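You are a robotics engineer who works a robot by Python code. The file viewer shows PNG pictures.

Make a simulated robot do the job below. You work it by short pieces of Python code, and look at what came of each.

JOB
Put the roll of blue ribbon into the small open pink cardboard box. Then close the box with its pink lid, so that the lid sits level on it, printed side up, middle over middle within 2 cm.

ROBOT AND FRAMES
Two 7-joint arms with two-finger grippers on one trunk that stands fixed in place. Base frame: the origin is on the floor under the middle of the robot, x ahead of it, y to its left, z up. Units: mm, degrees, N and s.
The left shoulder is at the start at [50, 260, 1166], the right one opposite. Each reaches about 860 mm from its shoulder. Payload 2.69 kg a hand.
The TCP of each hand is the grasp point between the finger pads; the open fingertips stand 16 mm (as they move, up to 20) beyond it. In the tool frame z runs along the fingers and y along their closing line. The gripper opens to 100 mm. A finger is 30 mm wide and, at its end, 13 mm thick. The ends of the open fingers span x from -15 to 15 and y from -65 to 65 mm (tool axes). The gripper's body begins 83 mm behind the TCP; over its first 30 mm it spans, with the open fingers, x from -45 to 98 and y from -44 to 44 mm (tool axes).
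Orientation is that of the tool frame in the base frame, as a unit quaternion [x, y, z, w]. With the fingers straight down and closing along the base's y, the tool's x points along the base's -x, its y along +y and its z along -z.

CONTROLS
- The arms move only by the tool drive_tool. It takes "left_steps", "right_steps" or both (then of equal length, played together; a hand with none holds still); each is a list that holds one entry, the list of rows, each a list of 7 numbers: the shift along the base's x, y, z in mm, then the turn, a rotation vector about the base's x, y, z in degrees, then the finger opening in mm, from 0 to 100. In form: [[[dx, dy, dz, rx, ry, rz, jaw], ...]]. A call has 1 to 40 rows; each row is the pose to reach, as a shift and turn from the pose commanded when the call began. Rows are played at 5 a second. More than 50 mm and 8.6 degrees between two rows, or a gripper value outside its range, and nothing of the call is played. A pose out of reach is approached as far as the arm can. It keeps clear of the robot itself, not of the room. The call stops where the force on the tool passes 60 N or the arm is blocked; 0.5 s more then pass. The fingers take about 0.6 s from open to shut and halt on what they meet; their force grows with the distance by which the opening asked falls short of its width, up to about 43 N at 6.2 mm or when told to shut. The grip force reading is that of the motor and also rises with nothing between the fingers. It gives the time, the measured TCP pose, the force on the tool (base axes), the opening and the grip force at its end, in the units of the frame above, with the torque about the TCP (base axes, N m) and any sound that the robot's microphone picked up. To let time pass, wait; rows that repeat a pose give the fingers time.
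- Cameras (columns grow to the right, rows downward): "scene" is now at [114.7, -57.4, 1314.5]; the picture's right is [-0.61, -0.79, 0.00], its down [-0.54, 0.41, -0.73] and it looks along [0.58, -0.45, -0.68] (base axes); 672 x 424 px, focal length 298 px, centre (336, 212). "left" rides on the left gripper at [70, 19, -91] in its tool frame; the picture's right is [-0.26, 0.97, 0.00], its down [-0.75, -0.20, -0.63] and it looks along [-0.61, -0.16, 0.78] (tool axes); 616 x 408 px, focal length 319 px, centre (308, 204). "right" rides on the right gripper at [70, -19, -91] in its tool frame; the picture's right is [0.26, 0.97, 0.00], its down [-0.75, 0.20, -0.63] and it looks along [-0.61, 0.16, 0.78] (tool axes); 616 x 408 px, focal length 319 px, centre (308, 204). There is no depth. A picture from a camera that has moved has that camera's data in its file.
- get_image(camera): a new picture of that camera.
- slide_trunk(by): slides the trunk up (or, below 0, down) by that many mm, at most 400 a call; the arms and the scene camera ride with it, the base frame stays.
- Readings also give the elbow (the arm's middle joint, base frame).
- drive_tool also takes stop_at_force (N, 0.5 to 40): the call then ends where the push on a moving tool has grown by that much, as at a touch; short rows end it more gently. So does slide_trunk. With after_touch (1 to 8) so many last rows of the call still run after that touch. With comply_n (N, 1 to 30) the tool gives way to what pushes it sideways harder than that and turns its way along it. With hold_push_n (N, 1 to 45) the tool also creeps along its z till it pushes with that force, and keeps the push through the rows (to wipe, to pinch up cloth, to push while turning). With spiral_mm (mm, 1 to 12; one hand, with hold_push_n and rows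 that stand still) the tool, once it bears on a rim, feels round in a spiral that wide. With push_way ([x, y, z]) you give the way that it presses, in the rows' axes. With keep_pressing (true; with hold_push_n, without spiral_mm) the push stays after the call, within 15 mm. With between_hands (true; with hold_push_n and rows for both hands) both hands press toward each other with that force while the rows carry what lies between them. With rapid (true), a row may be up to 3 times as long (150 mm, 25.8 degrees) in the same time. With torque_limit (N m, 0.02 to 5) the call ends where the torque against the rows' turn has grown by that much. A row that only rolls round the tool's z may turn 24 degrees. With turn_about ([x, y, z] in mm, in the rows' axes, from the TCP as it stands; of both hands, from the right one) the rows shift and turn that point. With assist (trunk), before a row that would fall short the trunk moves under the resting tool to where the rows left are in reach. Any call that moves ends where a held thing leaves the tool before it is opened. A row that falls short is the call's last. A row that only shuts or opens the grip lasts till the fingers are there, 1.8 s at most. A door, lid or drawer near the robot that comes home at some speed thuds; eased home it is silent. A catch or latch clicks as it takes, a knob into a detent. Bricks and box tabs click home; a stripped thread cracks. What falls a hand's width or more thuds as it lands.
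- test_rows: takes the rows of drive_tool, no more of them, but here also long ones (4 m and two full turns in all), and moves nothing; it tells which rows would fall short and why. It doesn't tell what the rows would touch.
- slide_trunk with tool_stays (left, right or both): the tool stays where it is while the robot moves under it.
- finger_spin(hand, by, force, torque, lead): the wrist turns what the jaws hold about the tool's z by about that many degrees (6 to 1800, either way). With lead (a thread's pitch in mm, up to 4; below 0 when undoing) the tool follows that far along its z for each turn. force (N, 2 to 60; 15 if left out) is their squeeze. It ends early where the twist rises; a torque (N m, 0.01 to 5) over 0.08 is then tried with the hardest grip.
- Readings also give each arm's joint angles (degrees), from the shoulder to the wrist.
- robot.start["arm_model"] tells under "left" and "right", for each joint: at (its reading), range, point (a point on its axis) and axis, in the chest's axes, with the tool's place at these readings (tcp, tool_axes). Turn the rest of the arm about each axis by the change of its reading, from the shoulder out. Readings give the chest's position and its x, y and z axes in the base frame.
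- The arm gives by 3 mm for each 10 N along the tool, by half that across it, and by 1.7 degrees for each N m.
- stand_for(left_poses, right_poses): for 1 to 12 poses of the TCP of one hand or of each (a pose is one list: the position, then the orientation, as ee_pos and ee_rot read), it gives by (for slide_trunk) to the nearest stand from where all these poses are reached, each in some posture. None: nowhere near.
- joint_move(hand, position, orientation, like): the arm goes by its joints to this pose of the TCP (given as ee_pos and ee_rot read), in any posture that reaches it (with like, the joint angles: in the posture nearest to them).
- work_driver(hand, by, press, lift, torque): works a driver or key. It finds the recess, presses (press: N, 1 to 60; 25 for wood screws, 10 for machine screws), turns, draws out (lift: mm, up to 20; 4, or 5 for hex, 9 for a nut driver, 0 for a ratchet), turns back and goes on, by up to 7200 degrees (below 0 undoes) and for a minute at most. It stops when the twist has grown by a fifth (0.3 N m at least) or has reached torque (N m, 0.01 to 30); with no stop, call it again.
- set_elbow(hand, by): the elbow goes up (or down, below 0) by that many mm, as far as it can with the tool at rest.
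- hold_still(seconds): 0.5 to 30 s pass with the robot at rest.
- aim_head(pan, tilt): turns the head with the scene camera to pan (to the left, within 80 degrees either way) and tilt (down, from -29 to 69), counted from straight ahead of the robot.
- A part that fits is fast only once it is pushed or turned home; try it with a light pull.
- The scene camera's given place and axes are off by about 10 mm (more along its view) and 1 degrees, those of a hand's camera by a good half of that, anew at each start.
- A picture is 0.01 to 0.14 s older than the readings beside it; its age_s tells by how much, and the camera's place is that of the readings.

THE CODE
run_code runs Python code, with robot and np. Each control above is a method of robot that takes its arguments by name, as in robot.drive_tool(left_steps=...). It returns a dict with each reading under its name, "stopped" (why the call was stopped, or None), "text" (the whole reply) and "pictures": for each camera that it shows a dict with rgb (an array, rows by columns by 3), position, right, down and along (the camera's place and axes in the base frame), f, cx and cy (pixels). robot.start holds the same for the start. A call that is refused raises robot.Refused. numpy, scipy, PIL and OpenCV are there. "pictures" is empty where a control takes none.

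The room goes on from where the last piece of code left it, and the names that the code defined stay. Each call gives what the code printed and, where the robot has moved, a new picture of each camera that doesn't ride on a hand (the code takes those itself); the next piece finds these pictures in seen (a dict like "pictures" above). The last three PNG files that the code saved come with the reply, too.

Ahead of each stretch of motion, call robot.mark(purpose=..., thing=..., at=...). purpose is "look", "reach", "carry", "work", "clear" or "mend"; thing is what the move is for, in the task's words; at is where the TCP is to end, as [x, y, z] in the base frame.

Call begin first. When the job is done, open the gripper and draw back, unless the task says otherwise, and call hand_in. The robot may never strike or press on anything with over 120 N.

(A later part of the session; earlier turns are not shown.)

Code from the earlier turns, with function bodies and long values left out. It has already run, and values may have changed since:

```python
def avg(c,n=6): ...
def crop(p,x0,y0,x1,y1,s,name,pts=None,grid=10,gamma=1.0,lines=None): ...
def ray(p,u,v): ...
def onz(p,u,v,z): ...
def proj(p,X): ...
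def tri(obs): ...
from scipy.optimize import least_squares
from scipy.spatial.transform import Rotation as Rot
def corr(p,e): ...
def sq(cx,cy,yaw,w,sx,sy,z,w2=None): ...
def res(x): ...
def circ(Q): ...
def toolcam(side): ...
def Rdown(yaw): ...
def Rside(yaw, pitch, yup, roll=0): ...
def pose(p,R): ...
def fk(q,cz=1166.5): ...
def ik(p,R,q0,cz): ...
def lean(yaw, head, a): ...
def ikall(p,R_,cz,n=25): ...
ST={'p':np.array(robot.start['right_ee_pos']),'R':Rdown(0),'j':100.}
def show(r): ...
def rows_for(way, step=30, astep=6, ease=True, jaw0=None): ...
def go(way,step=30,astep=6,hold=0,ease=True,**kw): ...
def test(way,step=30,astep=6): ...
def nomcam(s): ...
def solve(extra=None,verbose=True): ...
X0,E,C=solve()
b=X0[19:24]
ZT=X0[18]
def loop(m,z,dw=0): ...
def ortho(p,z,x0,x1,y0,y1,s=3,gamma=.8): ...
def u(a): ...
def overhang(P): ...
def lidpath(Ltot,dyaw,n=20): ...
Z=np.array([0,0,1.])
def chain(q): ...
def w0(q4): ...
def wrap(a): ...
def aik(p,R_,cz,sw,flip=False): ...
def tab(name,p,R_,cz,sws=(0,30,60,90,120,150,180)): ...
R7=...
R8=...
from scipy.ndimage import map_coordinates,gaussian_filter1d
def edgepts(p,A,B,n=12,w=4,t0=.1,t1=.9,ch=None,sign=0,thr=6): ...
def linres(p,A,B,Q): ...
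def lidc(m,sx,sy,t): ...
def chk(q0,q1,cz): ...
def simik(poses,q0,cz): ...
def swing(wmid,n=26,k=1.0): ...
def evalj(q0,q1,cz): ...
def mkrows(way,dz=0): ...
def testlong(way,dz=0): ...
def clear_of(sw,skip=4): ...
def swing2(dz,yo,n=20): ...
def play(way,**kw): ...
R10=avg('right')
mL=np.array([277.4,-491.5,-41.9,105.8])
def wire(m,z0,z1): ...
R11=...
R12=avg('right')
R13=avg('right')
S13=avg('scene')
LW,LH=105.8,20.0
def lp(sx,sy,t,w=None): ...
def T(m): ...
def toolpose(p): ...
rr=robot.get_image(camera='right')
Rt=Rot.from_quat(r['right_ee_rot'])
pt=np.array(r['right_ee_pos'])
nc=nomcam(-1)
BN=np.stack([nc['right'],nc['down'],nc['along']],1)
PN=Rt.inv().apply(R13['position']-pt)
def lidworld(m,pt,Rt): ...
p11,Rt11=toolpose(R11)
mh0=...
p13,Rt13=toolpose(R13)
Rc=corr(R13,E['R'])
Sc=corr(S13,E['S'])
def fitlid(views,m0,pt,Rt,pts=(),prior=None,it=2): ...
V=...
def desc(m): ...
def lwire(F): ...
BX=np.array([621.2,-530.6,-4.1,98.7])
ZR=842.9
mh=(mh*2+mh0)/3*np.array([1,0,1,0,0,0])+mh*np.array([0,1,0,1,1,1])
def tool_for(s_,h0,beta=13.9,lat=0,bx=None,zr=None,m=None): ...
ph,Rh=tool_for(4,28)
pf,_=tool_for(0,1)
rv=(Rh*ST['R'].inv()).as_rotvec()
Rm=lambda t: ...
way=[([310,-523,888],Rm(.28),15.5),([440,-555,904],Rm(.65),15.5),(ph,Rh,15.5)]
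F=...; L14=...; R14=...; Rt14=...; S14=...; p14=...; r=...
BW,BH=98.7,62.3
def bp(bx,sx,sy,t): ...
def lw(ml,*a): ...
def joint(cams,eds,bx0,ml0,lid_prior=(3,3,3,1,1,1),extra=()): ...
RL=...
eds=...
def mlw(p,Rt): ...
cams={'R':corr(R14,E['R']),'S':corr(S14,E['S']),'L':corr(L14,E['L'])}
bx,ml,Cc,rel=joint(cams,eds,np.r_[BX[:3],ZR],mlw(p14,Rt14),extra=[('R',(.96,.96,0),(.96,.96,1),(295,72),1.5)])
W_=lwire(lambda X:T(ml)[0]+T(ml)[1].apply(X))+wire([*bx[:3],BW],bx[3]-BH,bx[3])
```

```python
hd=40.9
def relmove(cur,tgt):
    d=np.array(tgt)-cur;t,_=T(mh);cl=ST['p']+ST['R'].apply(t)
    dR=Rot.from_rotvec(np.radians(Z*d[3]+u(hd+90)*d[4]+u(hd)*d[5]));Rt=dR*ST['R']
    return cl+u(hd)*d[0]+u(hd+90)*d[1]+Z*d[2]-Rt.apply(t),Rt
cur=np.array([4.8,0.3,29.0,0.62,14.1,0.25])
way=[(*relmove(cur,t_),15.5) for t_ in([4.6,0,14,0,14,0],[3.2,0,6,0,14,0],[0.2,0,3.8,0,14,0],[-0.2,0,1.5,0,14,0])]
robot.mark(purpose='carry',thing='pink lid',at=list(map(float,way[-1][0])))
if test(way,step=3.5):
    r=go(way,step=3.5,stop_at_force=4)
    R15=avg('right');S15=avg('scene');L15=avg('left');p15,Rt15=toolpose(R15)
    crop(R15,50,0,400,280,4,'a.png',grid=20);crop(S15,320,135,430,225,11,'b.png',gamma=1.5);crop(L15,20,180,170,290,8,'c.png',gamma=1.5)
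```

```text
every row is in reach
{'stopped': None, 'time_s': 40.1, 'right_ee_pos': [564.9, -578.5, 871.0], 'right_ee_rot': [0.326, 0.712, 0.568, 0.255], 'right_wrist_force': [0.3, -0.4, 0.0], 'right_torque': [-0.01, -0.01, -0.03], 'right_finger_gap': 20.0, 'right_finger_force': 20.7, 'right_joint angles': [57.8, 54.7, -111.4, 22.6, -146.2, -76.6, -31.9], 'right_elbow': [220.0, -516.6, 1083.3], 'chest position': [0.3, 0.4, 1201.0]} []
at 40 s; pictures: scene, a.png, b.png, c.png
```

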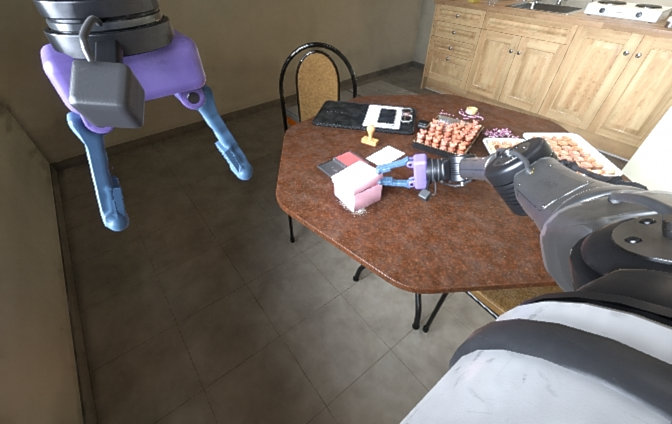

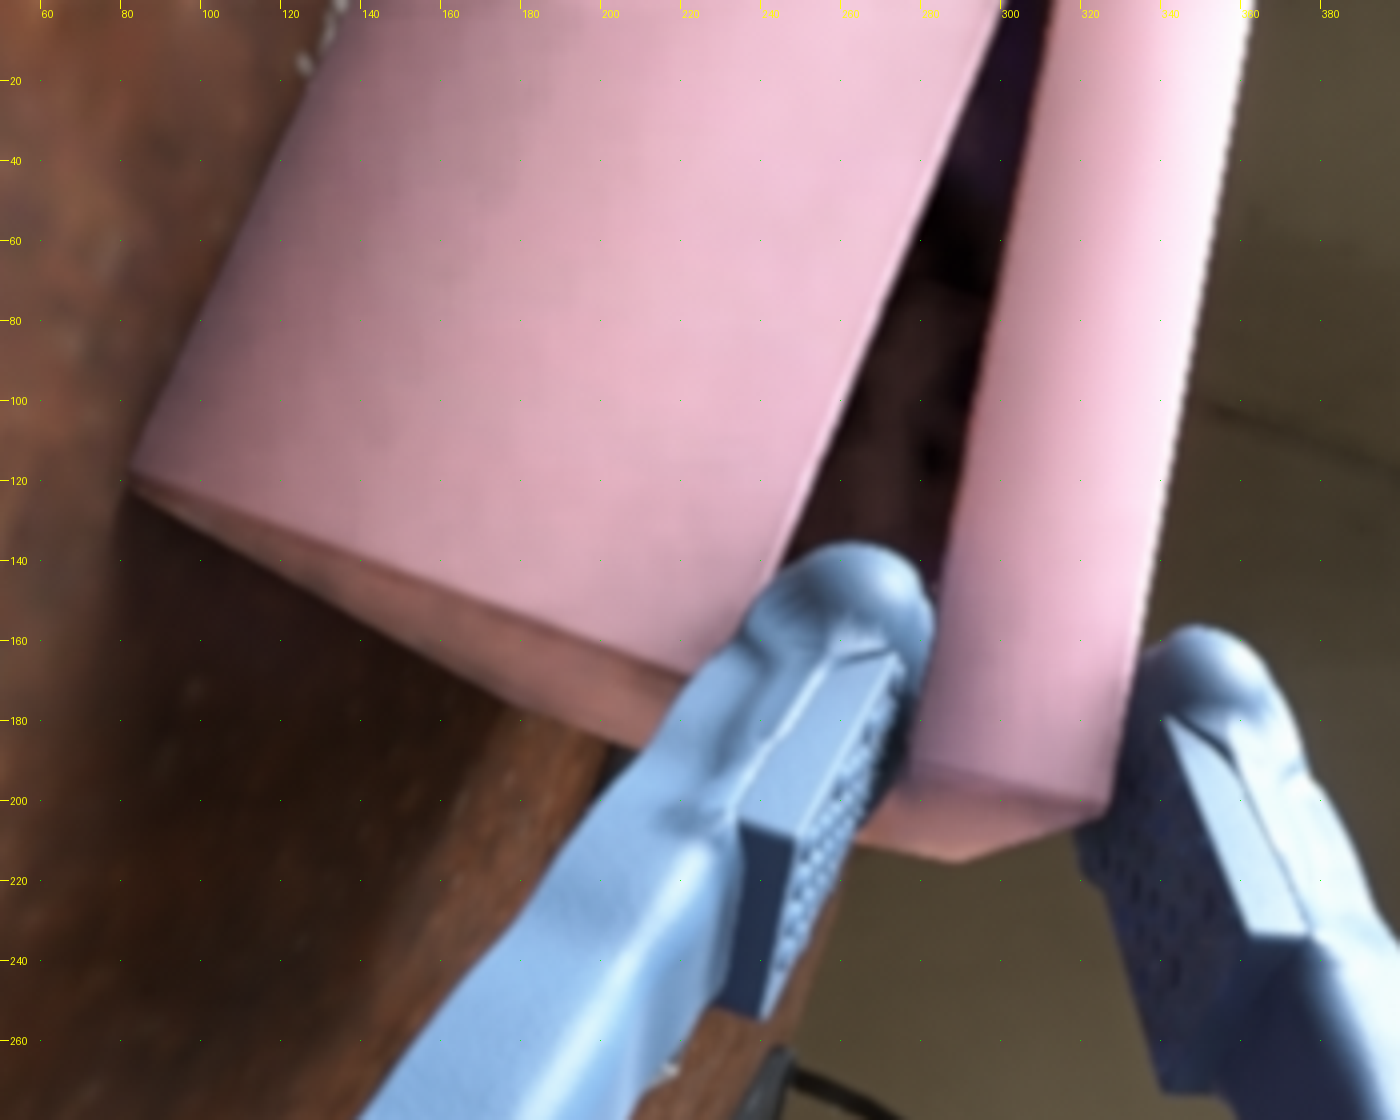

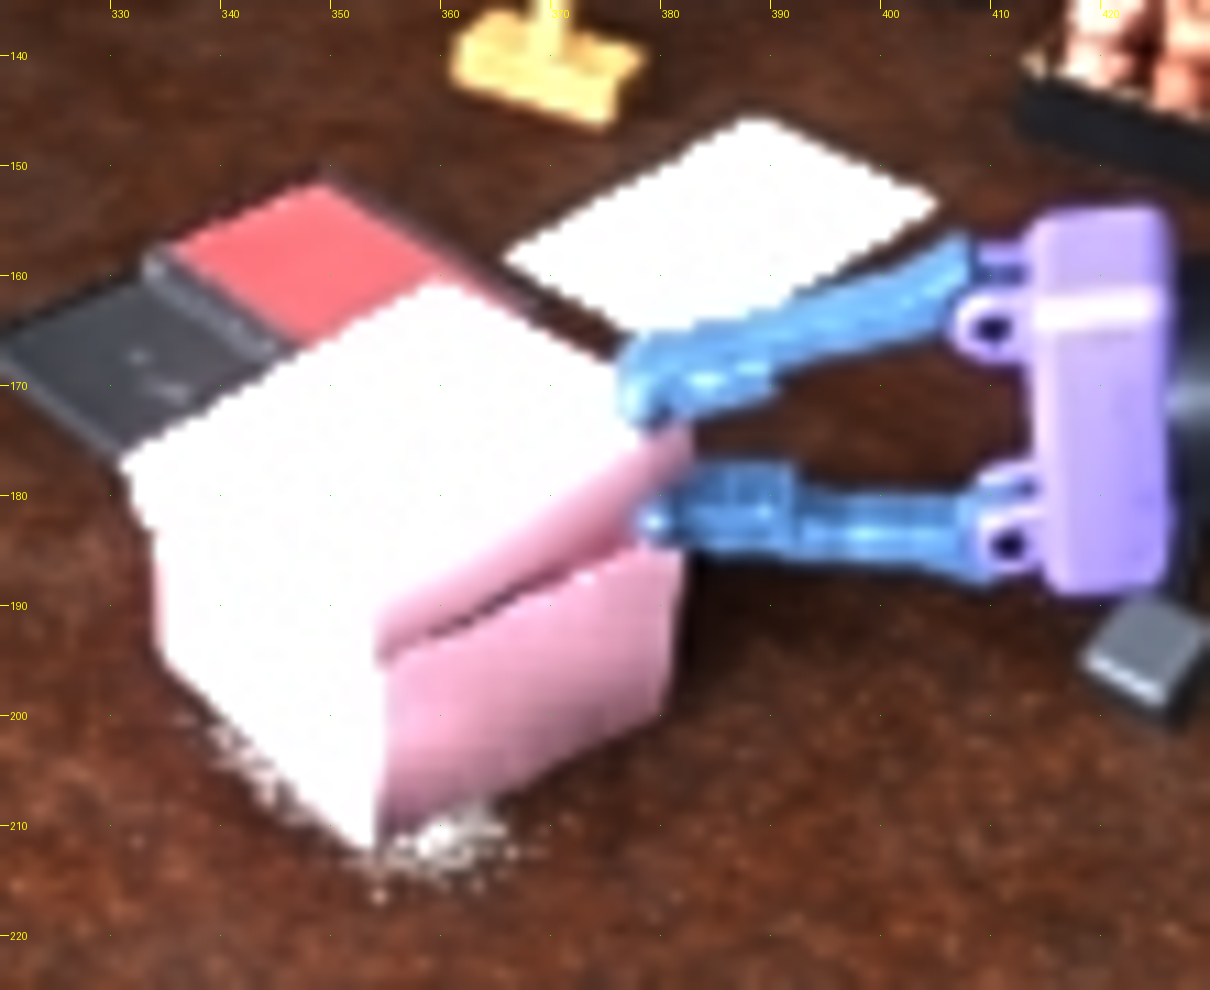

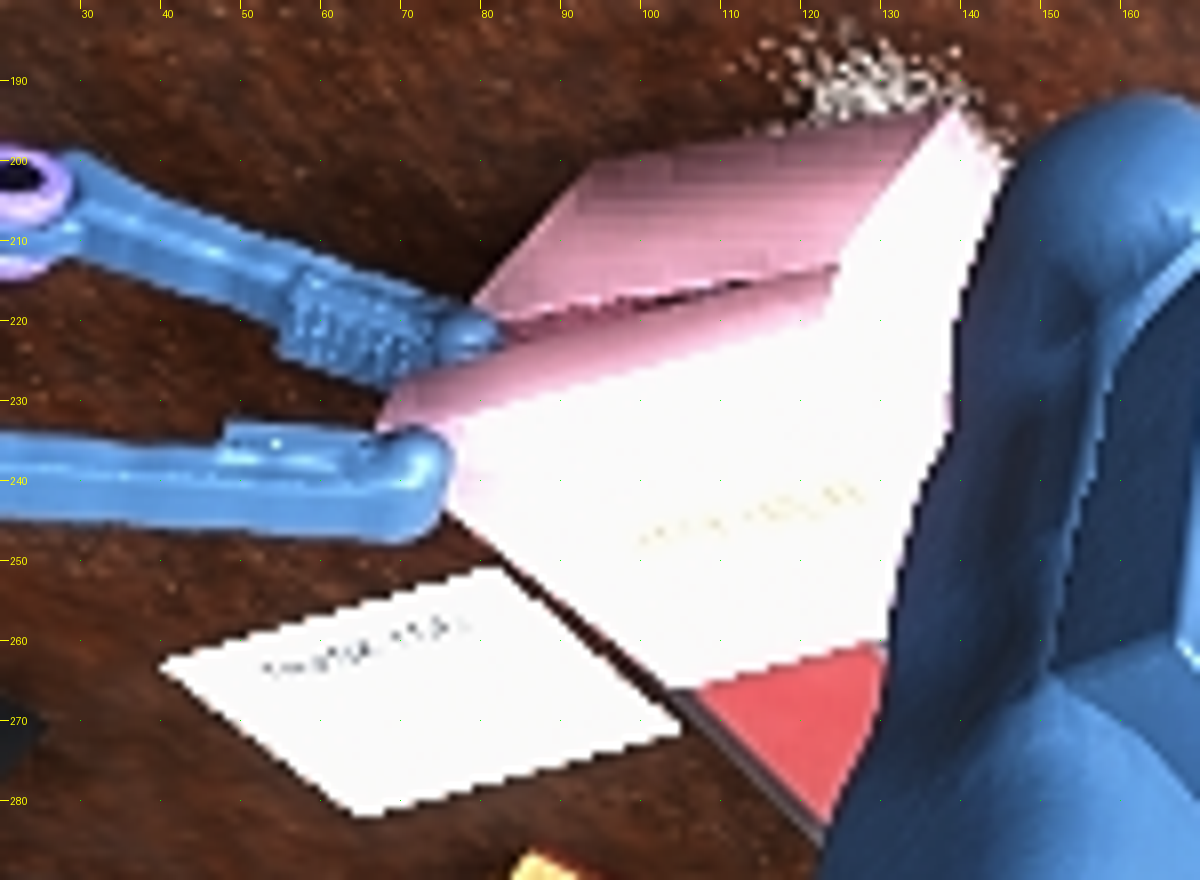

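```python
eds2=RL+[('R','b',(-1,-1,0),(-1,1,0),dict(t0=.05,t1=.4,thr=3)),('R','b',(-1,-1,0),(-1,-1,1),dict(thr=3,t1=.8)),('R','b',(-1,-1,0),(1,-1,0),dict(t0=.3,thr=3)),('R','b',(1,-1,0),(1,-1,1),dict(t1=.3,ch=[0,0,1],thr=3,n=5)),
('R','b',(-.96,-.96,1),(-.96,1,1),dict(t0=.17,t1=.6)),
('S','b',(1,1,0),(1,1,1),dict(t1=.55)),('S','b',(1,1,0),(-1,1,0),dict(t1=.4)),('S','b',(-1,-1,0),(-1,1,0),dict(t1=.5)),('S','b',(-1,-1,0),(-1,-1,1),dict(t1=.75)),
('S','l',(1,1,1),(1,-1,1),dict(ch=[0,1,0])),('S','l',(1,-1,1),(-1,-1,1),dict(t0=.3,t1=.65,ch=[0,1,0],w=1.5)),('S','l',(1,1,0),(1,1,1),dict(t0=.3,t1=.7,n=3)),
('L','b',(-1,-1,0),(-1,-1,1),dict(t1=.8)),('L','b',(-1,-1,0),(-1,1,0),dict(t1=.5,thr=3)),('L','b',(-1,1,0),(-1,1,1),dict(ch=[0,1,0],t1=.8)),
('L','l',(-1,-1,0),(-1,1,0),dict(t0=.35,t1=.65,w=1.3)),('L','l',(1,-1,1),(1,1,1),dict(t0=.07,t1=.45,ch=[0,1,0])),('L','l',(1,-1,1),(-1,-1,1),dict(t0=.1,t1=.7,w=1.5)),('L','l',(-1,-1,0),(-1,-1,1),dict(t0=.25,t1=.7,n=3))]
cams={'R':corr(R15,E['R']),'S':corr(S15,E['S']),'L':corr(L15,E['L'])}
bx2,ml2,Cc2,rel2=joint(cams,eds2,np.r_[620.5,-530,-4.1,842],mlw(p15,Rt15),lid_prior=(1,1,1,.4,.4,.5))
W_=lwire(lambda X:T(ml2)[0]+T(ml2)[1].apply(X))+wire([*bx2[:3],BW],bx2[3]-BH,bx2[3])
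crop(R15,50,0,400,280,4,'a.png',grid=20,lines=[proj(Cc2['R'],w) for w in W_])
# shift of the box's near face and of the crumbs beside it between the two left pictures
def shift(A,B,x0,y0,x1,y1):
    a=A['rgb'].astype(np.float32).mean(2);b_=B['rgb'].astype(np.float32).mean(2);Y,X=np.mgrid[y0:y1,x0:x1]
    return least_squares(lambda d:(map_coordinates(b_,[Y+d[1],X+d[0]],order=3)*d[2]-a[y0:y1,x0:x1]).ravel(),[.01,.01,1],diff_step=1e-1,x_scale=1).x
print('crumbs',shift(L14,L15,112,184,134,194),'corner D',shift(L14,L15,84,195,106,212),'corner A',shift(L14,L15,130,194,144,206))
```

```text
R b (-1, -1, 0) (-1, -1, 1) 12 -0.69 0.2
   R b (-1, -1, 0) (1, -1, 0) 12 0.81 0.28
cost 25.0 box [ 619.64 -530.2    -4.36  842.07] bias {'R': np.float64(0.4188198980525267), 'S': np.float64(0.25093399770467), 'L': np.float64(0.05988081175484559)}
s,lat,h0,dyaw,beta,roll [ 1.82  0.14  1.46 -0.04 13.86  0.24] sd [0.25 0.3  0.33 0.2  0.27 0.24]
crumbs [-0.01  0.02  1.04] corner D [-0.86 -0.31  1.04] corner A [-0.95 -0.21  1.01]
at 40 s; pictures: a.png
```

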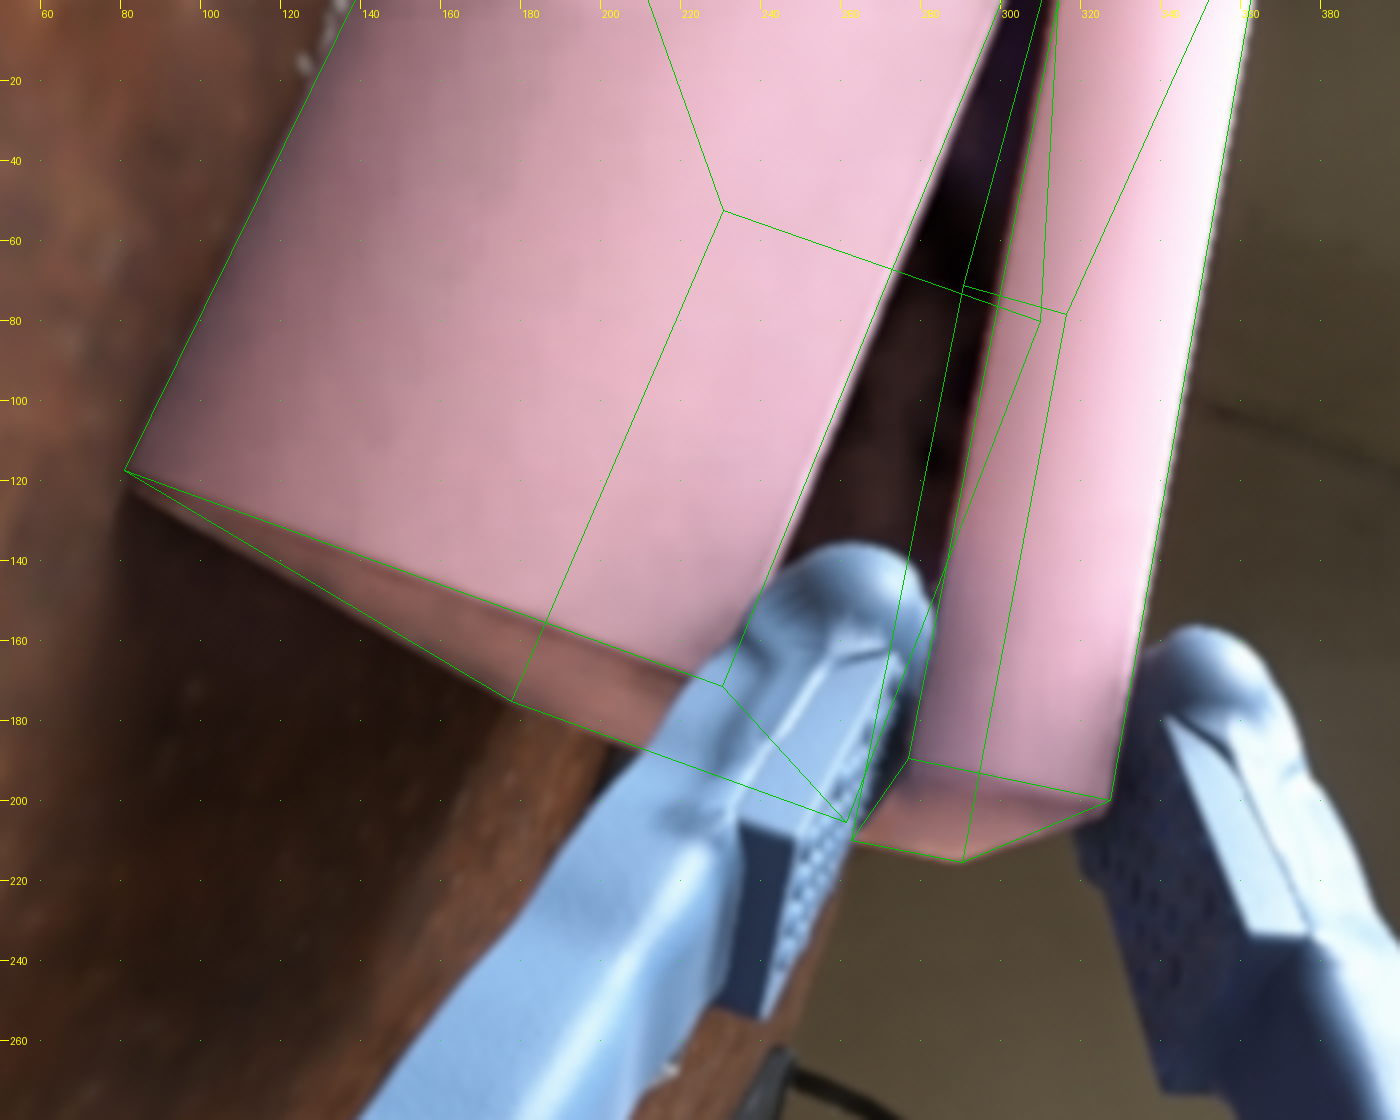

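```python
pc=ST['p'].copy();Rc_=ST['R']
way=[(pc-u(hd)*9+1.0*Z,Rc_,25),(pc-u(hd)*18+.5*Z,Rc_,25),(pc-u(hd)*32+2*Z,Rc_,25)]
robot.mark(purpose='clear',thing='pink lid',at=list(map(float,way[-1][0])))
if test(way,step=3):
    rows=[[0,0,.7,0,0,0,25.]]*3+[r_[:6]+[25.] for r_ in rows_for(way,step=3)]
    for r_ in rows: r_[2]=max(r_[2],.7)
    r=robot.drive_tool(right_steps=[rows]);show(r);ST.update(p=way[-1][0],j=25)
    R16=avg('right');S16=avg('scene');L16=avg('left')
    crop(R16,50,0,400,280,4,'a.png',grid=20);crop(S16,320,135,430,225,11,'b.png',gamma=1.5);crop(L16,20,180,170,290,8,'c.png',gamma=1.5)
```

```text
every row is in reach
{'stopped': None, 'time_s': 43.6, 'right_ee_pos': [539.8, -600.6, 873.4], 'right_ee_rot': [0.323, 0.712, 0.566, 0.259], 'right_wrist_force': [0.1, -0.9, 0.5], 'right_torque': [0.03, -0.02, -0.01], 'right_finger_gap': 24.7, 'right_finger_force': 0.2, 'right_joint angles': [55.9, 57.0, -111.0, 21.7, -145.5, -79.9, -32.7], 'right_elbow': [211.6, -529.5, 1083.5], 'chest position': [0.2, 0.4, 1201.0]} []
at 44 s; pictures: scene, a.png, b.png, c.png
```

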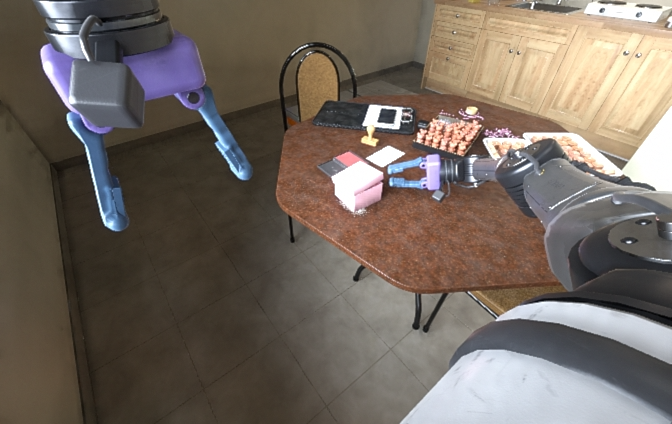

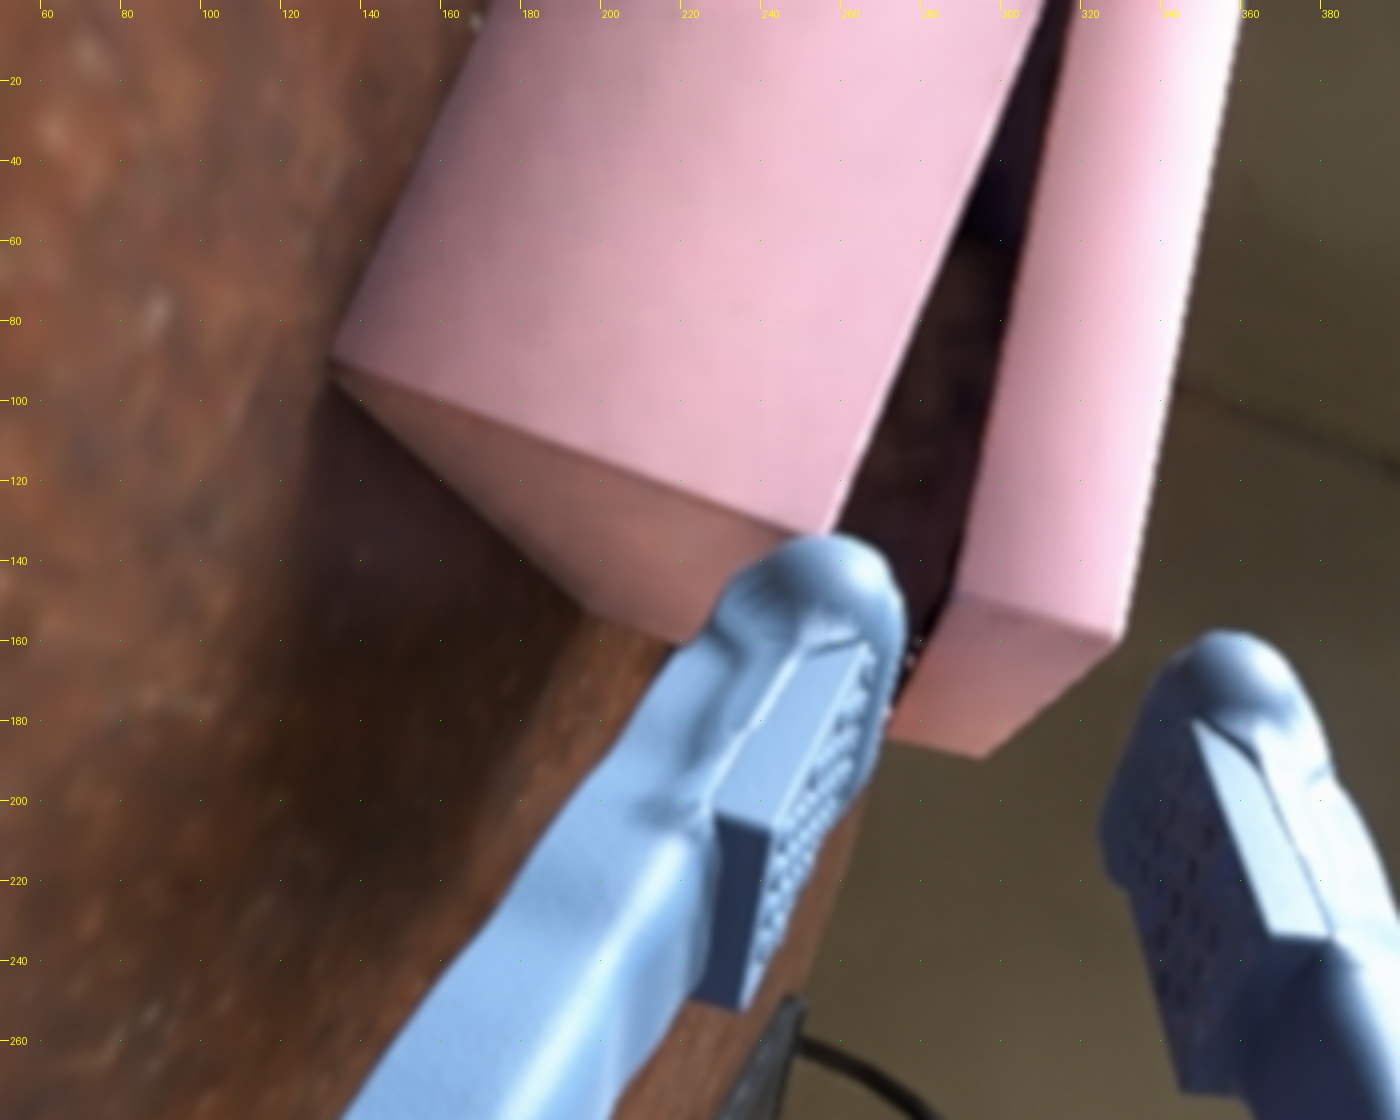

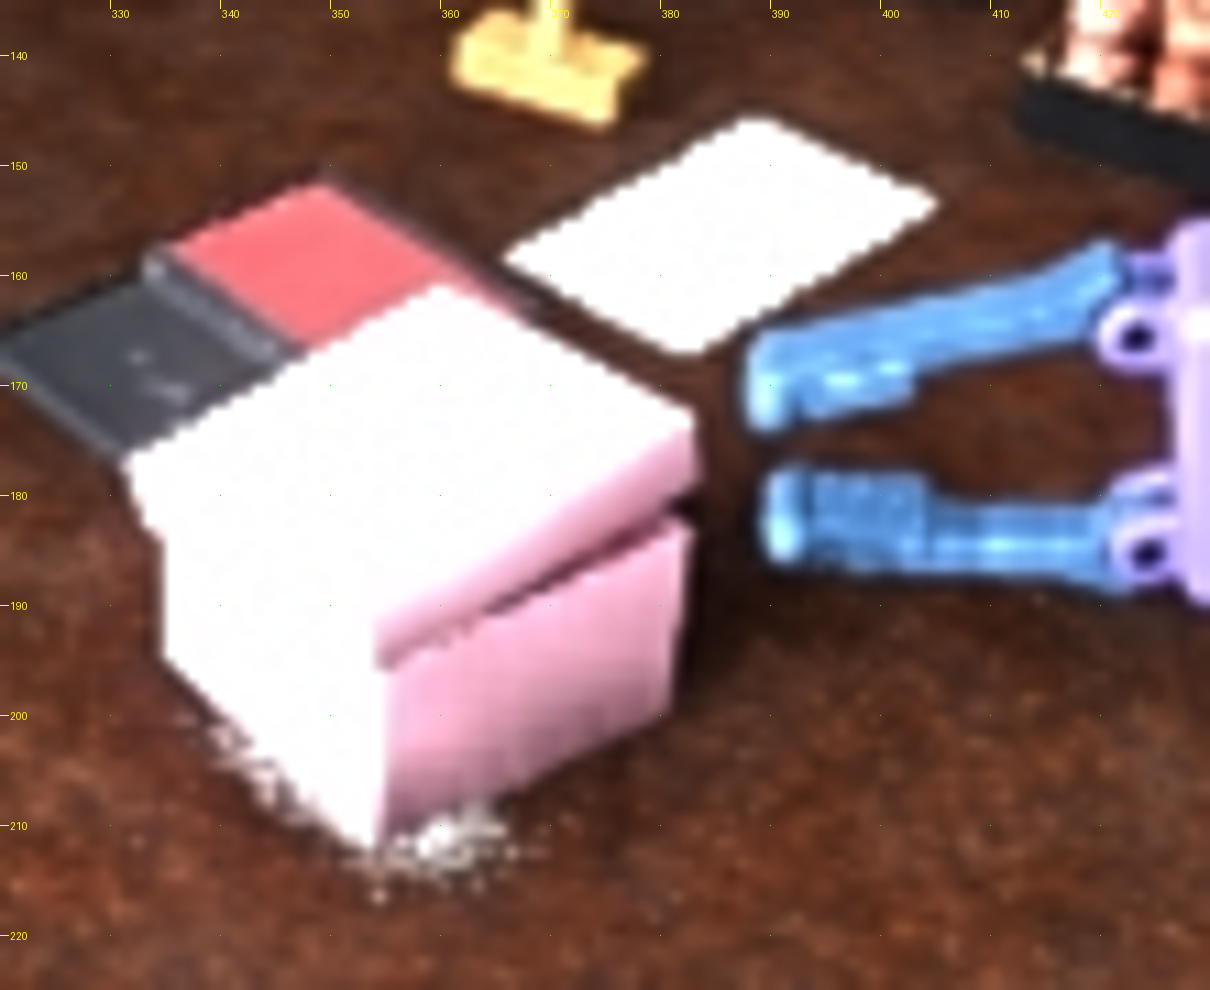

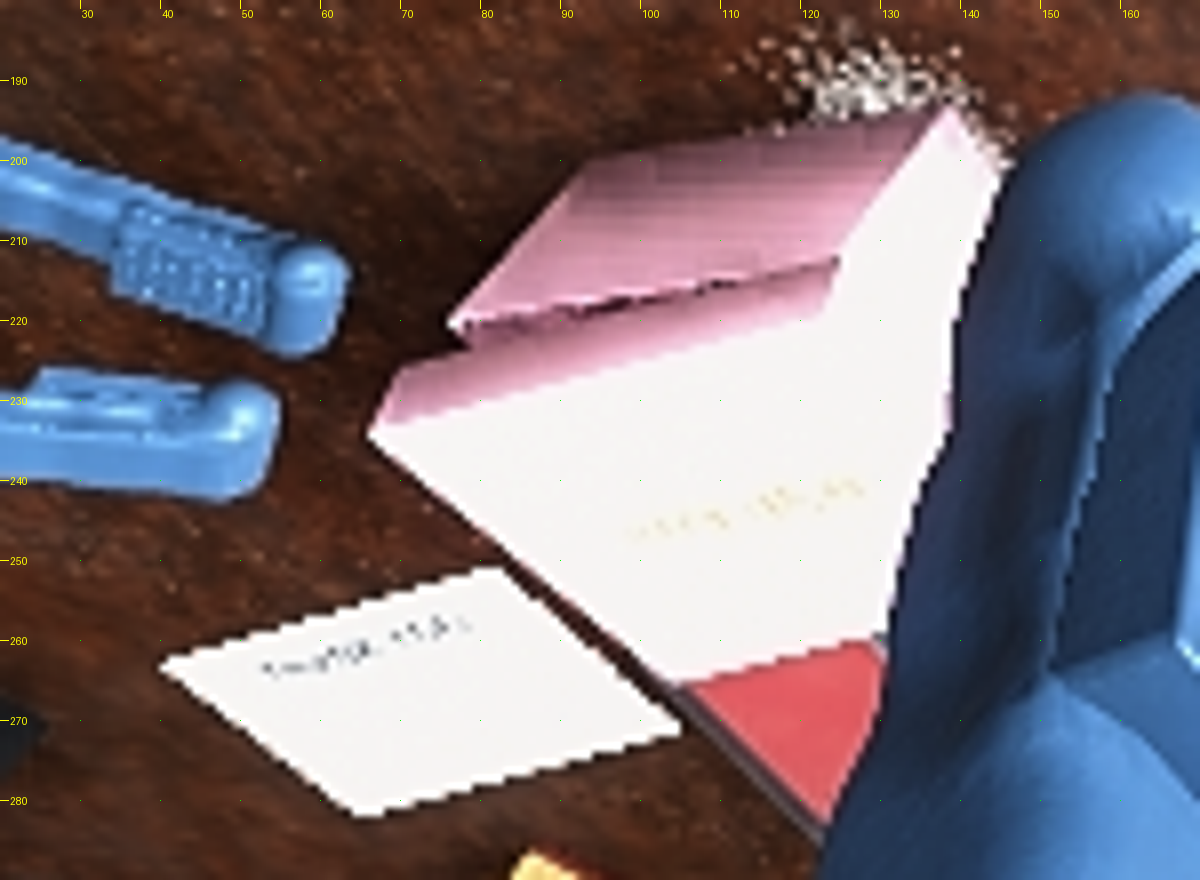

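```python
eds3=[('R','l',(-1,-1,1),(-1,1,1),dict(t0=.05,t1=.6)),('R','l',(-1,-1,0),(-1,1,0),dict(t0=.05,t1=.6)),('R','l',(-1,-1,1),(1,-1,1),dict(t0=.1,t1=.85,ch=[1,0,0],thr=3)),('R','l',(-1,-1,0),(1,-1,0),dict(t0=.1,t1=.45,ch=[1,0,0],thr=3)),('R','l',(1,-1,0),(1,-1,1),dict(w=4,t0=.3,t1=.8,ch=[1,0,0],thr=3)),('R','l',(-.987,-.987,0),(-.987,-.987,1),dict(w=5,t0=.2,t1=.8,thr=2)),
('R','b',(-1,-1,0),(-1,1,0),dict(t0=.05,t1=.4,thr=3)),('R','b',(-.99,-.99,0),(-.99,-.99,1),dict(thr=3,t1=.8)),('R','b',(-1,-1,0),(1,-1,0),dict(t0=.1,thr=2)),('R','b',(1,-1,0),(1,-1,1),dict(t0=.05,t1=.25,ch=[0,0,1],thr=3,n=5)),
('R','b',(-.96,-.96,1),(-.96,1,1),dict(t0=.05,t1=.6)),
('S','b',(1,1,0),(1,1,1),dict(t1=.55)),('S','b',(1,1,0),(-1,1,0),dict(t1=.4)),('S','b',(-1,-1,0),(-1,1,0),dict(t1=.5)),('S','b',(-1,-1,0),(-1,-1,1),dict(t1=.9)),
('S','l',(1,1,1),(1,-1,1),dict(ch=[0,1,0])),('S','l',(1,-1,1),(-1,-1,1),dict(ch=[0,1,0])),('S','l',(.987,.987,0),(.987,.987,1),dict(t0=.3,t1=.7,n=3)),('S','l',(-.987,-.987,0),(-.987,-.987,1),dict(t0=.3,t1=.7,n=3)),
('L','b',(-1,-1,0),(-1,-1,1),dict(t1=.9)),('L','b',(-1,-1,0),(-1,1,0),dict(t1=.5,thr=3)),('L','b',(-1,1,0),(-1,1,1),dict(ch=[0,1,0],t1=.8)),
('L','l',(-1,-1,0),(-1,1,0),dict(t0=.05,t1=.6,w=1.5,ch=[1,0,0])),('L','l',(1,-1,1),(1,1,1),dict(t0=.07,t1=.45,ch=[0,1,0])),('L','l',(1,-1,1),(-1,-1,1),dict(t0=.1,t1=.95,w=1.5)),('L','l',(-.987,-.987,0),(-.987,-.987,1),dict(t0=.25,t1=.7,n=3)),('L','l',(-.987,.987,0),(-.987,.987,1),dict(t0=.25,t1=.7,n=3,ch=[0,1,0]))]
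def mlrel(bx,s_,lat,h0,dyaw,beta):
    hd=bx[2]+45+dyaw;Rl=Rot.from_rotvec(u(hd+90)*np.radians(beta))*Rot.from_euler('z',bx[2]+dyaw,degrees=True)
    return np.r_[np.array([bx[0],bx[1],bx[3]+h0])+u(hd)*s_+u(hd+90)*lat,np.degrees(Rl.as_rotvec())]
cams={'R':corr(R16,E['R']),'S':corr(S16,E['S']),'L':corr(L16,E['L'])}
b0=np.r_[619,-531.5,-4.3,842]
bx3,ml3,Cc3,rel3=joint(cams,eds3,b0,mlrel(b0,1.5,0,0,0,13),lid_prior=(3,3,3,2,2,2))
bx3,ml3,Cc3,rel3=joint(cams,eds3,bx3,ml3,lid_prior=(3,3,3,2,2,2))
W_=lwire(lambda X:T(ml3)[0]+T(ml3)[1].apply(X))+wire([*bx3[:3],BW],bx3[3]-BH,bx3[3])
crop(R16,100,0,400,240,5,'a.png',grid=20,lines=[proj(Cc3['R'],w) for w in W_])
crop(R16,255,135,315,200,16,'b.png',gamma=.6)
crop(L16,60,185,150,275,12,'c.png',gamma=2,lines=[proj(Cc3['L'],w) for w in W_])
```

```text
R b (-1, -1, 0) (-1, 1, 0) 5 -0.29 0.85
cost 30.5 box [ 615.27 -530.88   -4.16  844.31] bias {'R': np.float64(-0.0043512217629936316), 'S': np.float64(0.18632978037705478), 'L': np.float64(-0.03274264758659696)}
s,lat,h0,dyaw,beta,roll [ 1.51  0.24 -0.74  0.12 12.96  0.01] sd [0.24 0.29 0.38 0.2  0.32 0.24]
   R b (-1, -1, 0) (-1, 1, 0) 5 -0.13 0.84
cost 24.2 box [ 614.9  -530.82   -4.12  844.69] bias {'R': np.float64(-0.040592983083186186), 'S': np.float64(0.18397578540164786), 'L': np.float64(-0.03847977297600473)}
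s,lat,h0,dyaw,beta,roll [ 1.49  0.23 -0.84  0.1  12.92 -0.01] sd [0.24 0.28 0.37 0.19 0.31 0.24]
at 44 s; pictures: a.png, b.png, c.png
```

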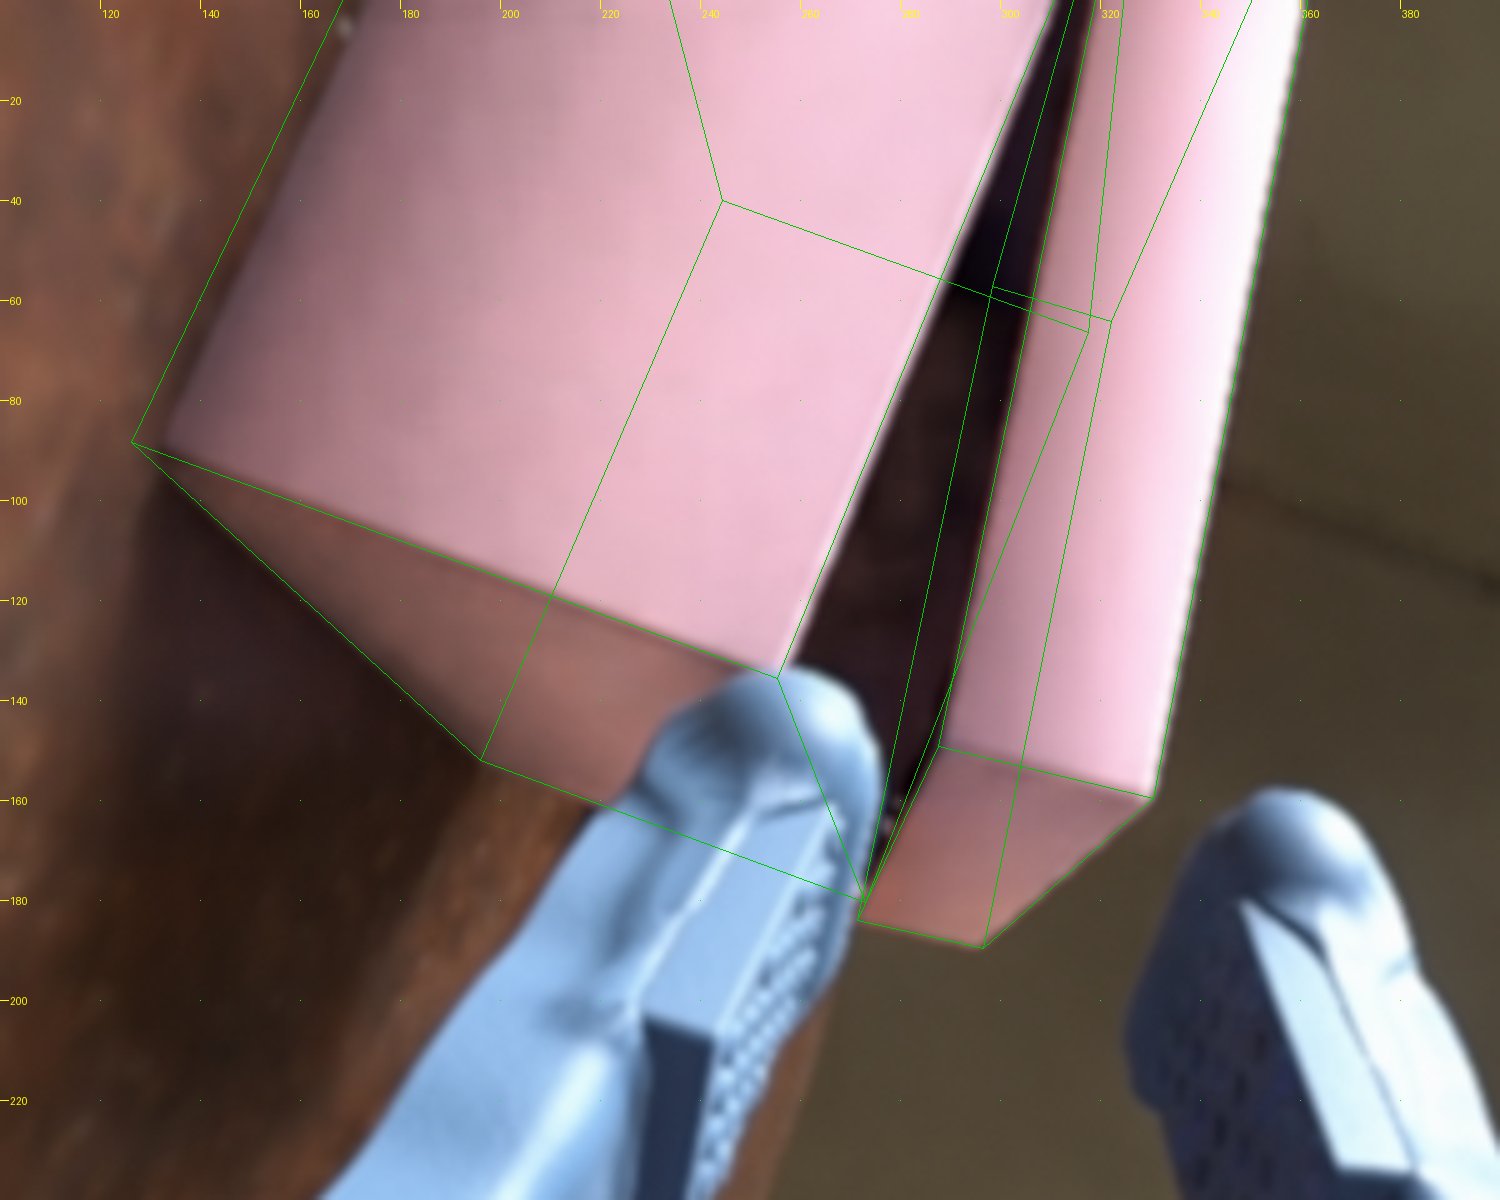

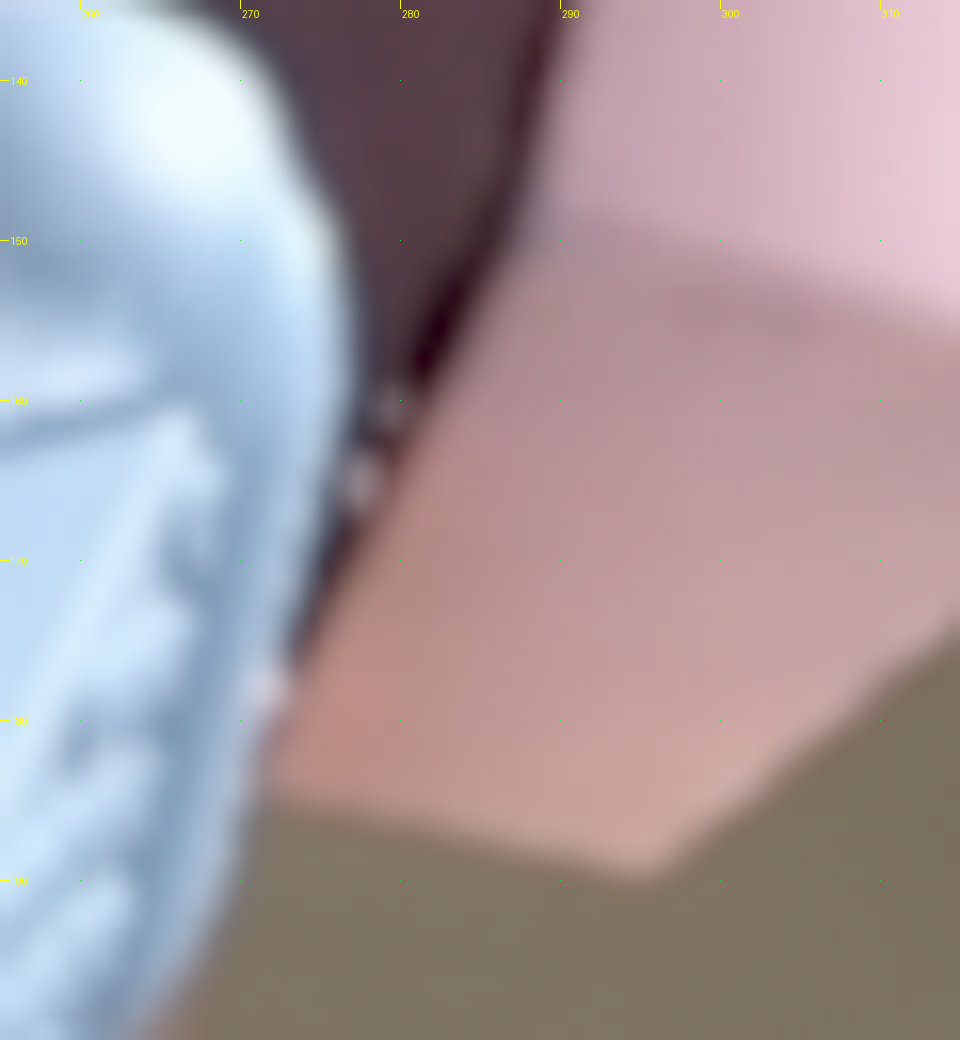

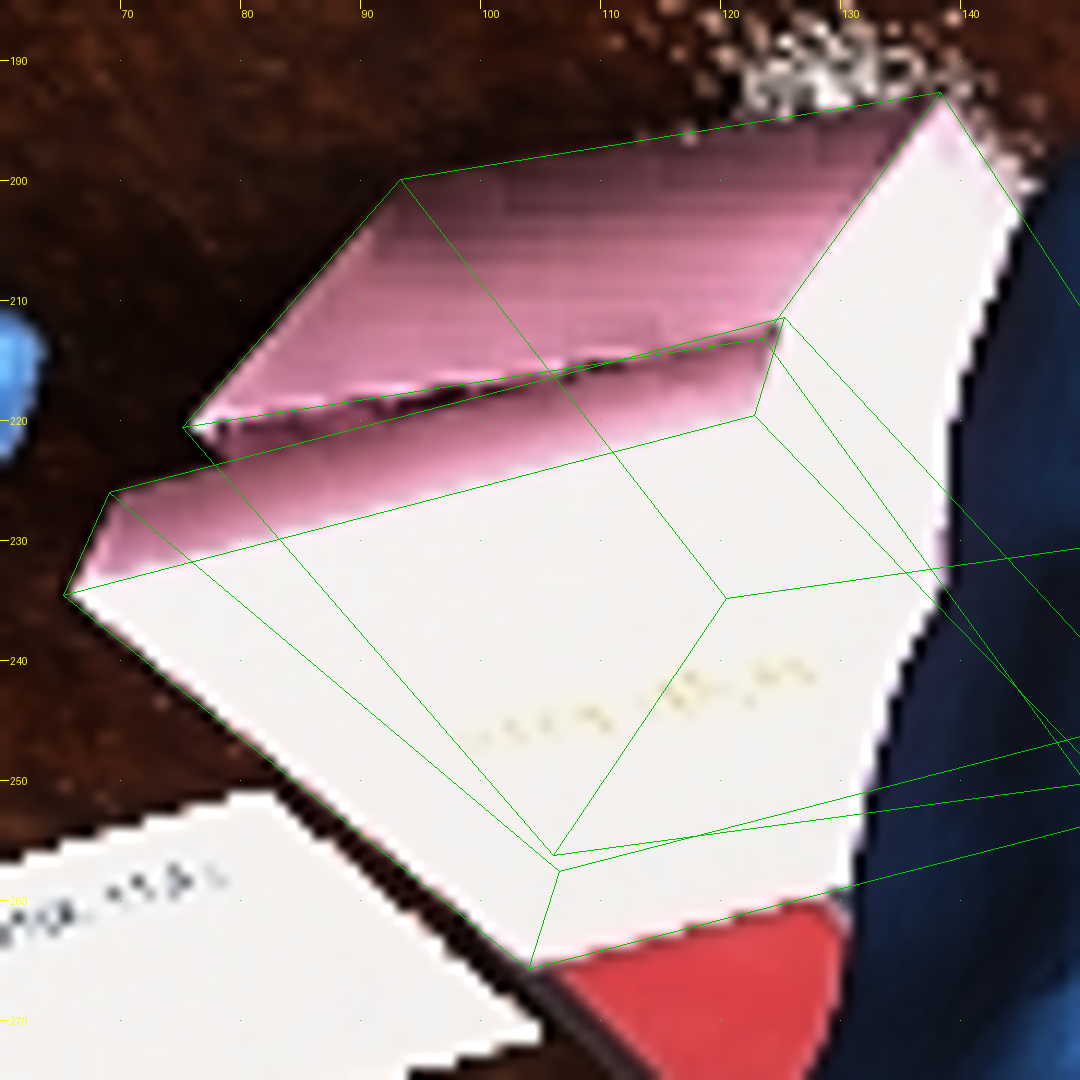

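```python
edsF=[('S','b',(.99,.99,0),(.99,.99,1),dict(t1=.55)),('S','b',(1,1,0),(-1,1,0),dict(t1=.35)),('S','b',(-1,-1,0),(-1,1,0),dict(t1=.5)),('S','b',(-.99,-.99,0),(-.99,-.99,1),dict(t1=.75)),
('S','l',(1,1,1),(1,-1,1),dict(ch=[0,1,0])),('S','l',(1,-1,1),(-1,-1,1),dict(t0=.1,t1=.35,ch=[0,1,0])),('S','l',(.987,.987,0),(.987,.987,1),dict(t0=.3,t1=.7,n=3)),
('L','b',(-.99,-.99,0),(-.99,-.99,1),dict(t1=.8)),('L','b',(-1,-1,0),(-1,1,0),dict(t1=.5,thr=3)),('L','b',(-.99,.99,0),(-.99,.99,1),dict(ch=[0,1,0],t1=.8)),
('L','l',(-1,-1,0),(-1,1,0),dict(t0=.3,t1=.42,w=1.5,n=4,ch=[1,0,0])),('L','l',(1,-1,1),(1,1,1),dict(t0=.07,t1=.45,ch=[0,1,0])),('L','l',(1,-1,1),(-1,-1,1),dict(t0=.04,t1=.14,n=4,w=1.5)),('L','l',(-.987,-.987,0),(-.987,-.987,1),dict(t0=.25,t1=.7,n=3))]
RLc=[e for e in RL[:4]]+[('R','l',(-.987,-.987,0),(-.987,-.987,1),dict(w=4,t0=.2,t1=.8,thr=1.5,ch=[-1,0,1]))]
RB=[('R','b',(-1,-1,0),(-1,1,0),dict(t0=.05,t1=.35,thr=2,w=8,ch=[0,0,1])),('R','b',(-.99,-.99,0),(-.99,-.99,1),dict(thr=3,t1=.8)),('R','b',(-1,-1,0),(1,-1,0),dict(t0=.3,thr=2)),('R','b',(.99,-.99,0),(.99,-.99,1),dict(t0=.05,t1=.25,ch=[0,0,1],thr=3,n=5)),('R','b',(-.96,-.96,1),(-.96,1,1),dict(t0=.17,t1=.5))]
outs=[]
for (Rp,Sp,Lp,b_,m_) in((R14,S14,L14,bx,ml),(R15,S15,L15,bx2,ml2),(R16,S16,L16,bx3,ml3)):
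    cams={'R':corr(Rp,E['R']),'S':corr(Sp,E['S']),'L':corr(Lp,E['L'])}
    o=joint(cams,edsF+RLc+RB,b_,m_);outs.append(o)
    for k in 'SL':
        Cm=o[2][k];B=np.stack([Cm['right'],Cm['down'],Cm['along']],1)
        print('   ',k,'box px',proj(Cm,[*o[0][:2],o[0][3]]),'lid px',proj(Cm,o[1][:3]))
print('crumbs',shift(L15,L16,112,184,134,193),'corner D',shift(L15,L16,84,195,106,212),'corner A',shift(L15,L16,130,194,144,206))
Lc=corr(L16,E['L']);X=np.array([570,-575,790.]);print('px per mm s,lat',proj(Lc,X+u(hd))-proj(Lc,X),proj(Lc,X+u(hd+90))-proj(Lc,X))
crop(R14,255,0,335,150,9,'a.png',gamma=.7)
crop(R13,255,0,335,150,9,'b.png',gamma=.7)
```

```text
cost 17.0 box [ 622.62 -530.24   -4.69  840.97] bias {'R': np.float64(0.03347693438811179), 'S': np.float64(0.533234031208642), 'L': np.float64(0.45358493477157924)}
s,lat,h0,dyaw,beta,roll [ 5.08  2.92 29.05  1.69 14.26  1.02] sd [0.33 0.49 0.44 0.36 0.37 0.33]
    S box px [357.54 180.25] lid px [356.07 172.35]
    L box px [115.35 237.09] lid px [111.12 248.24]
   L l (-0.987, -0.987, 0) (-0.987, -0.987, 1) 3 -0.33 0.62
cost 22.3 box [ 619.82 -530.67   -4.48  842.04] bias {'R': np.float64(0.5088296303435851), 'S': np.float64(0.4946711243435256), 'L': np.float64(0.2668584864851061)}
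s,lat,h0,dyaw,beta,roll [ 1.5   0.03  0.72  0.69 14.58  1.06] sd [0.28 0.32 0.4  0.21 0.37 0.32]
    S box px [357.95 180.21] lid px [357.44 179.95]
    L box px [114.55 236.42] lid px [115.18 236.99]
   R l (-1, -1, 0) (-1, 1, 0) 12 -0.47 0.17
   R l (-0.987, -0.987, 0) (-0.987, -0.987, 1) 10 -0.13 0.74
   R b (-1, -1, 0) (-1, 1, 0) 12 0.51 0.19
   R b (-0.96, -0.96, 1) (-0.96, 1, 1) 12 -0.58 0.08
cost 23.7 box [ 618.78 -530.07   -4.48  844.12] bias {'R': np.float64(0.012306982664337229), 'S': np.float64(0.3673032356424452), 'L': np.float64(0.0786890494023561)}
s,lat,h0,dyaw,beta,roll [ 1.59  0.26 -0.92  0.41 13.48  0.2 ] sd [0.27 0.31 0.39 0.23 0.39 0.27]
    S box px [358.35 180.24] lid px [357.78 180.49]
    L box px [114.02 236.24] lid px [115.14 236.16]
crumbs [ 0.02 -0.02  1.02] corner D [-0.54 -0.16  1.01] corner A [-0.29 -0.18  1.02]
px per mm s,lat [0.53 0.22] [ 0.1  -0.32]
at 44 s; pictures: a.png, b.png
```

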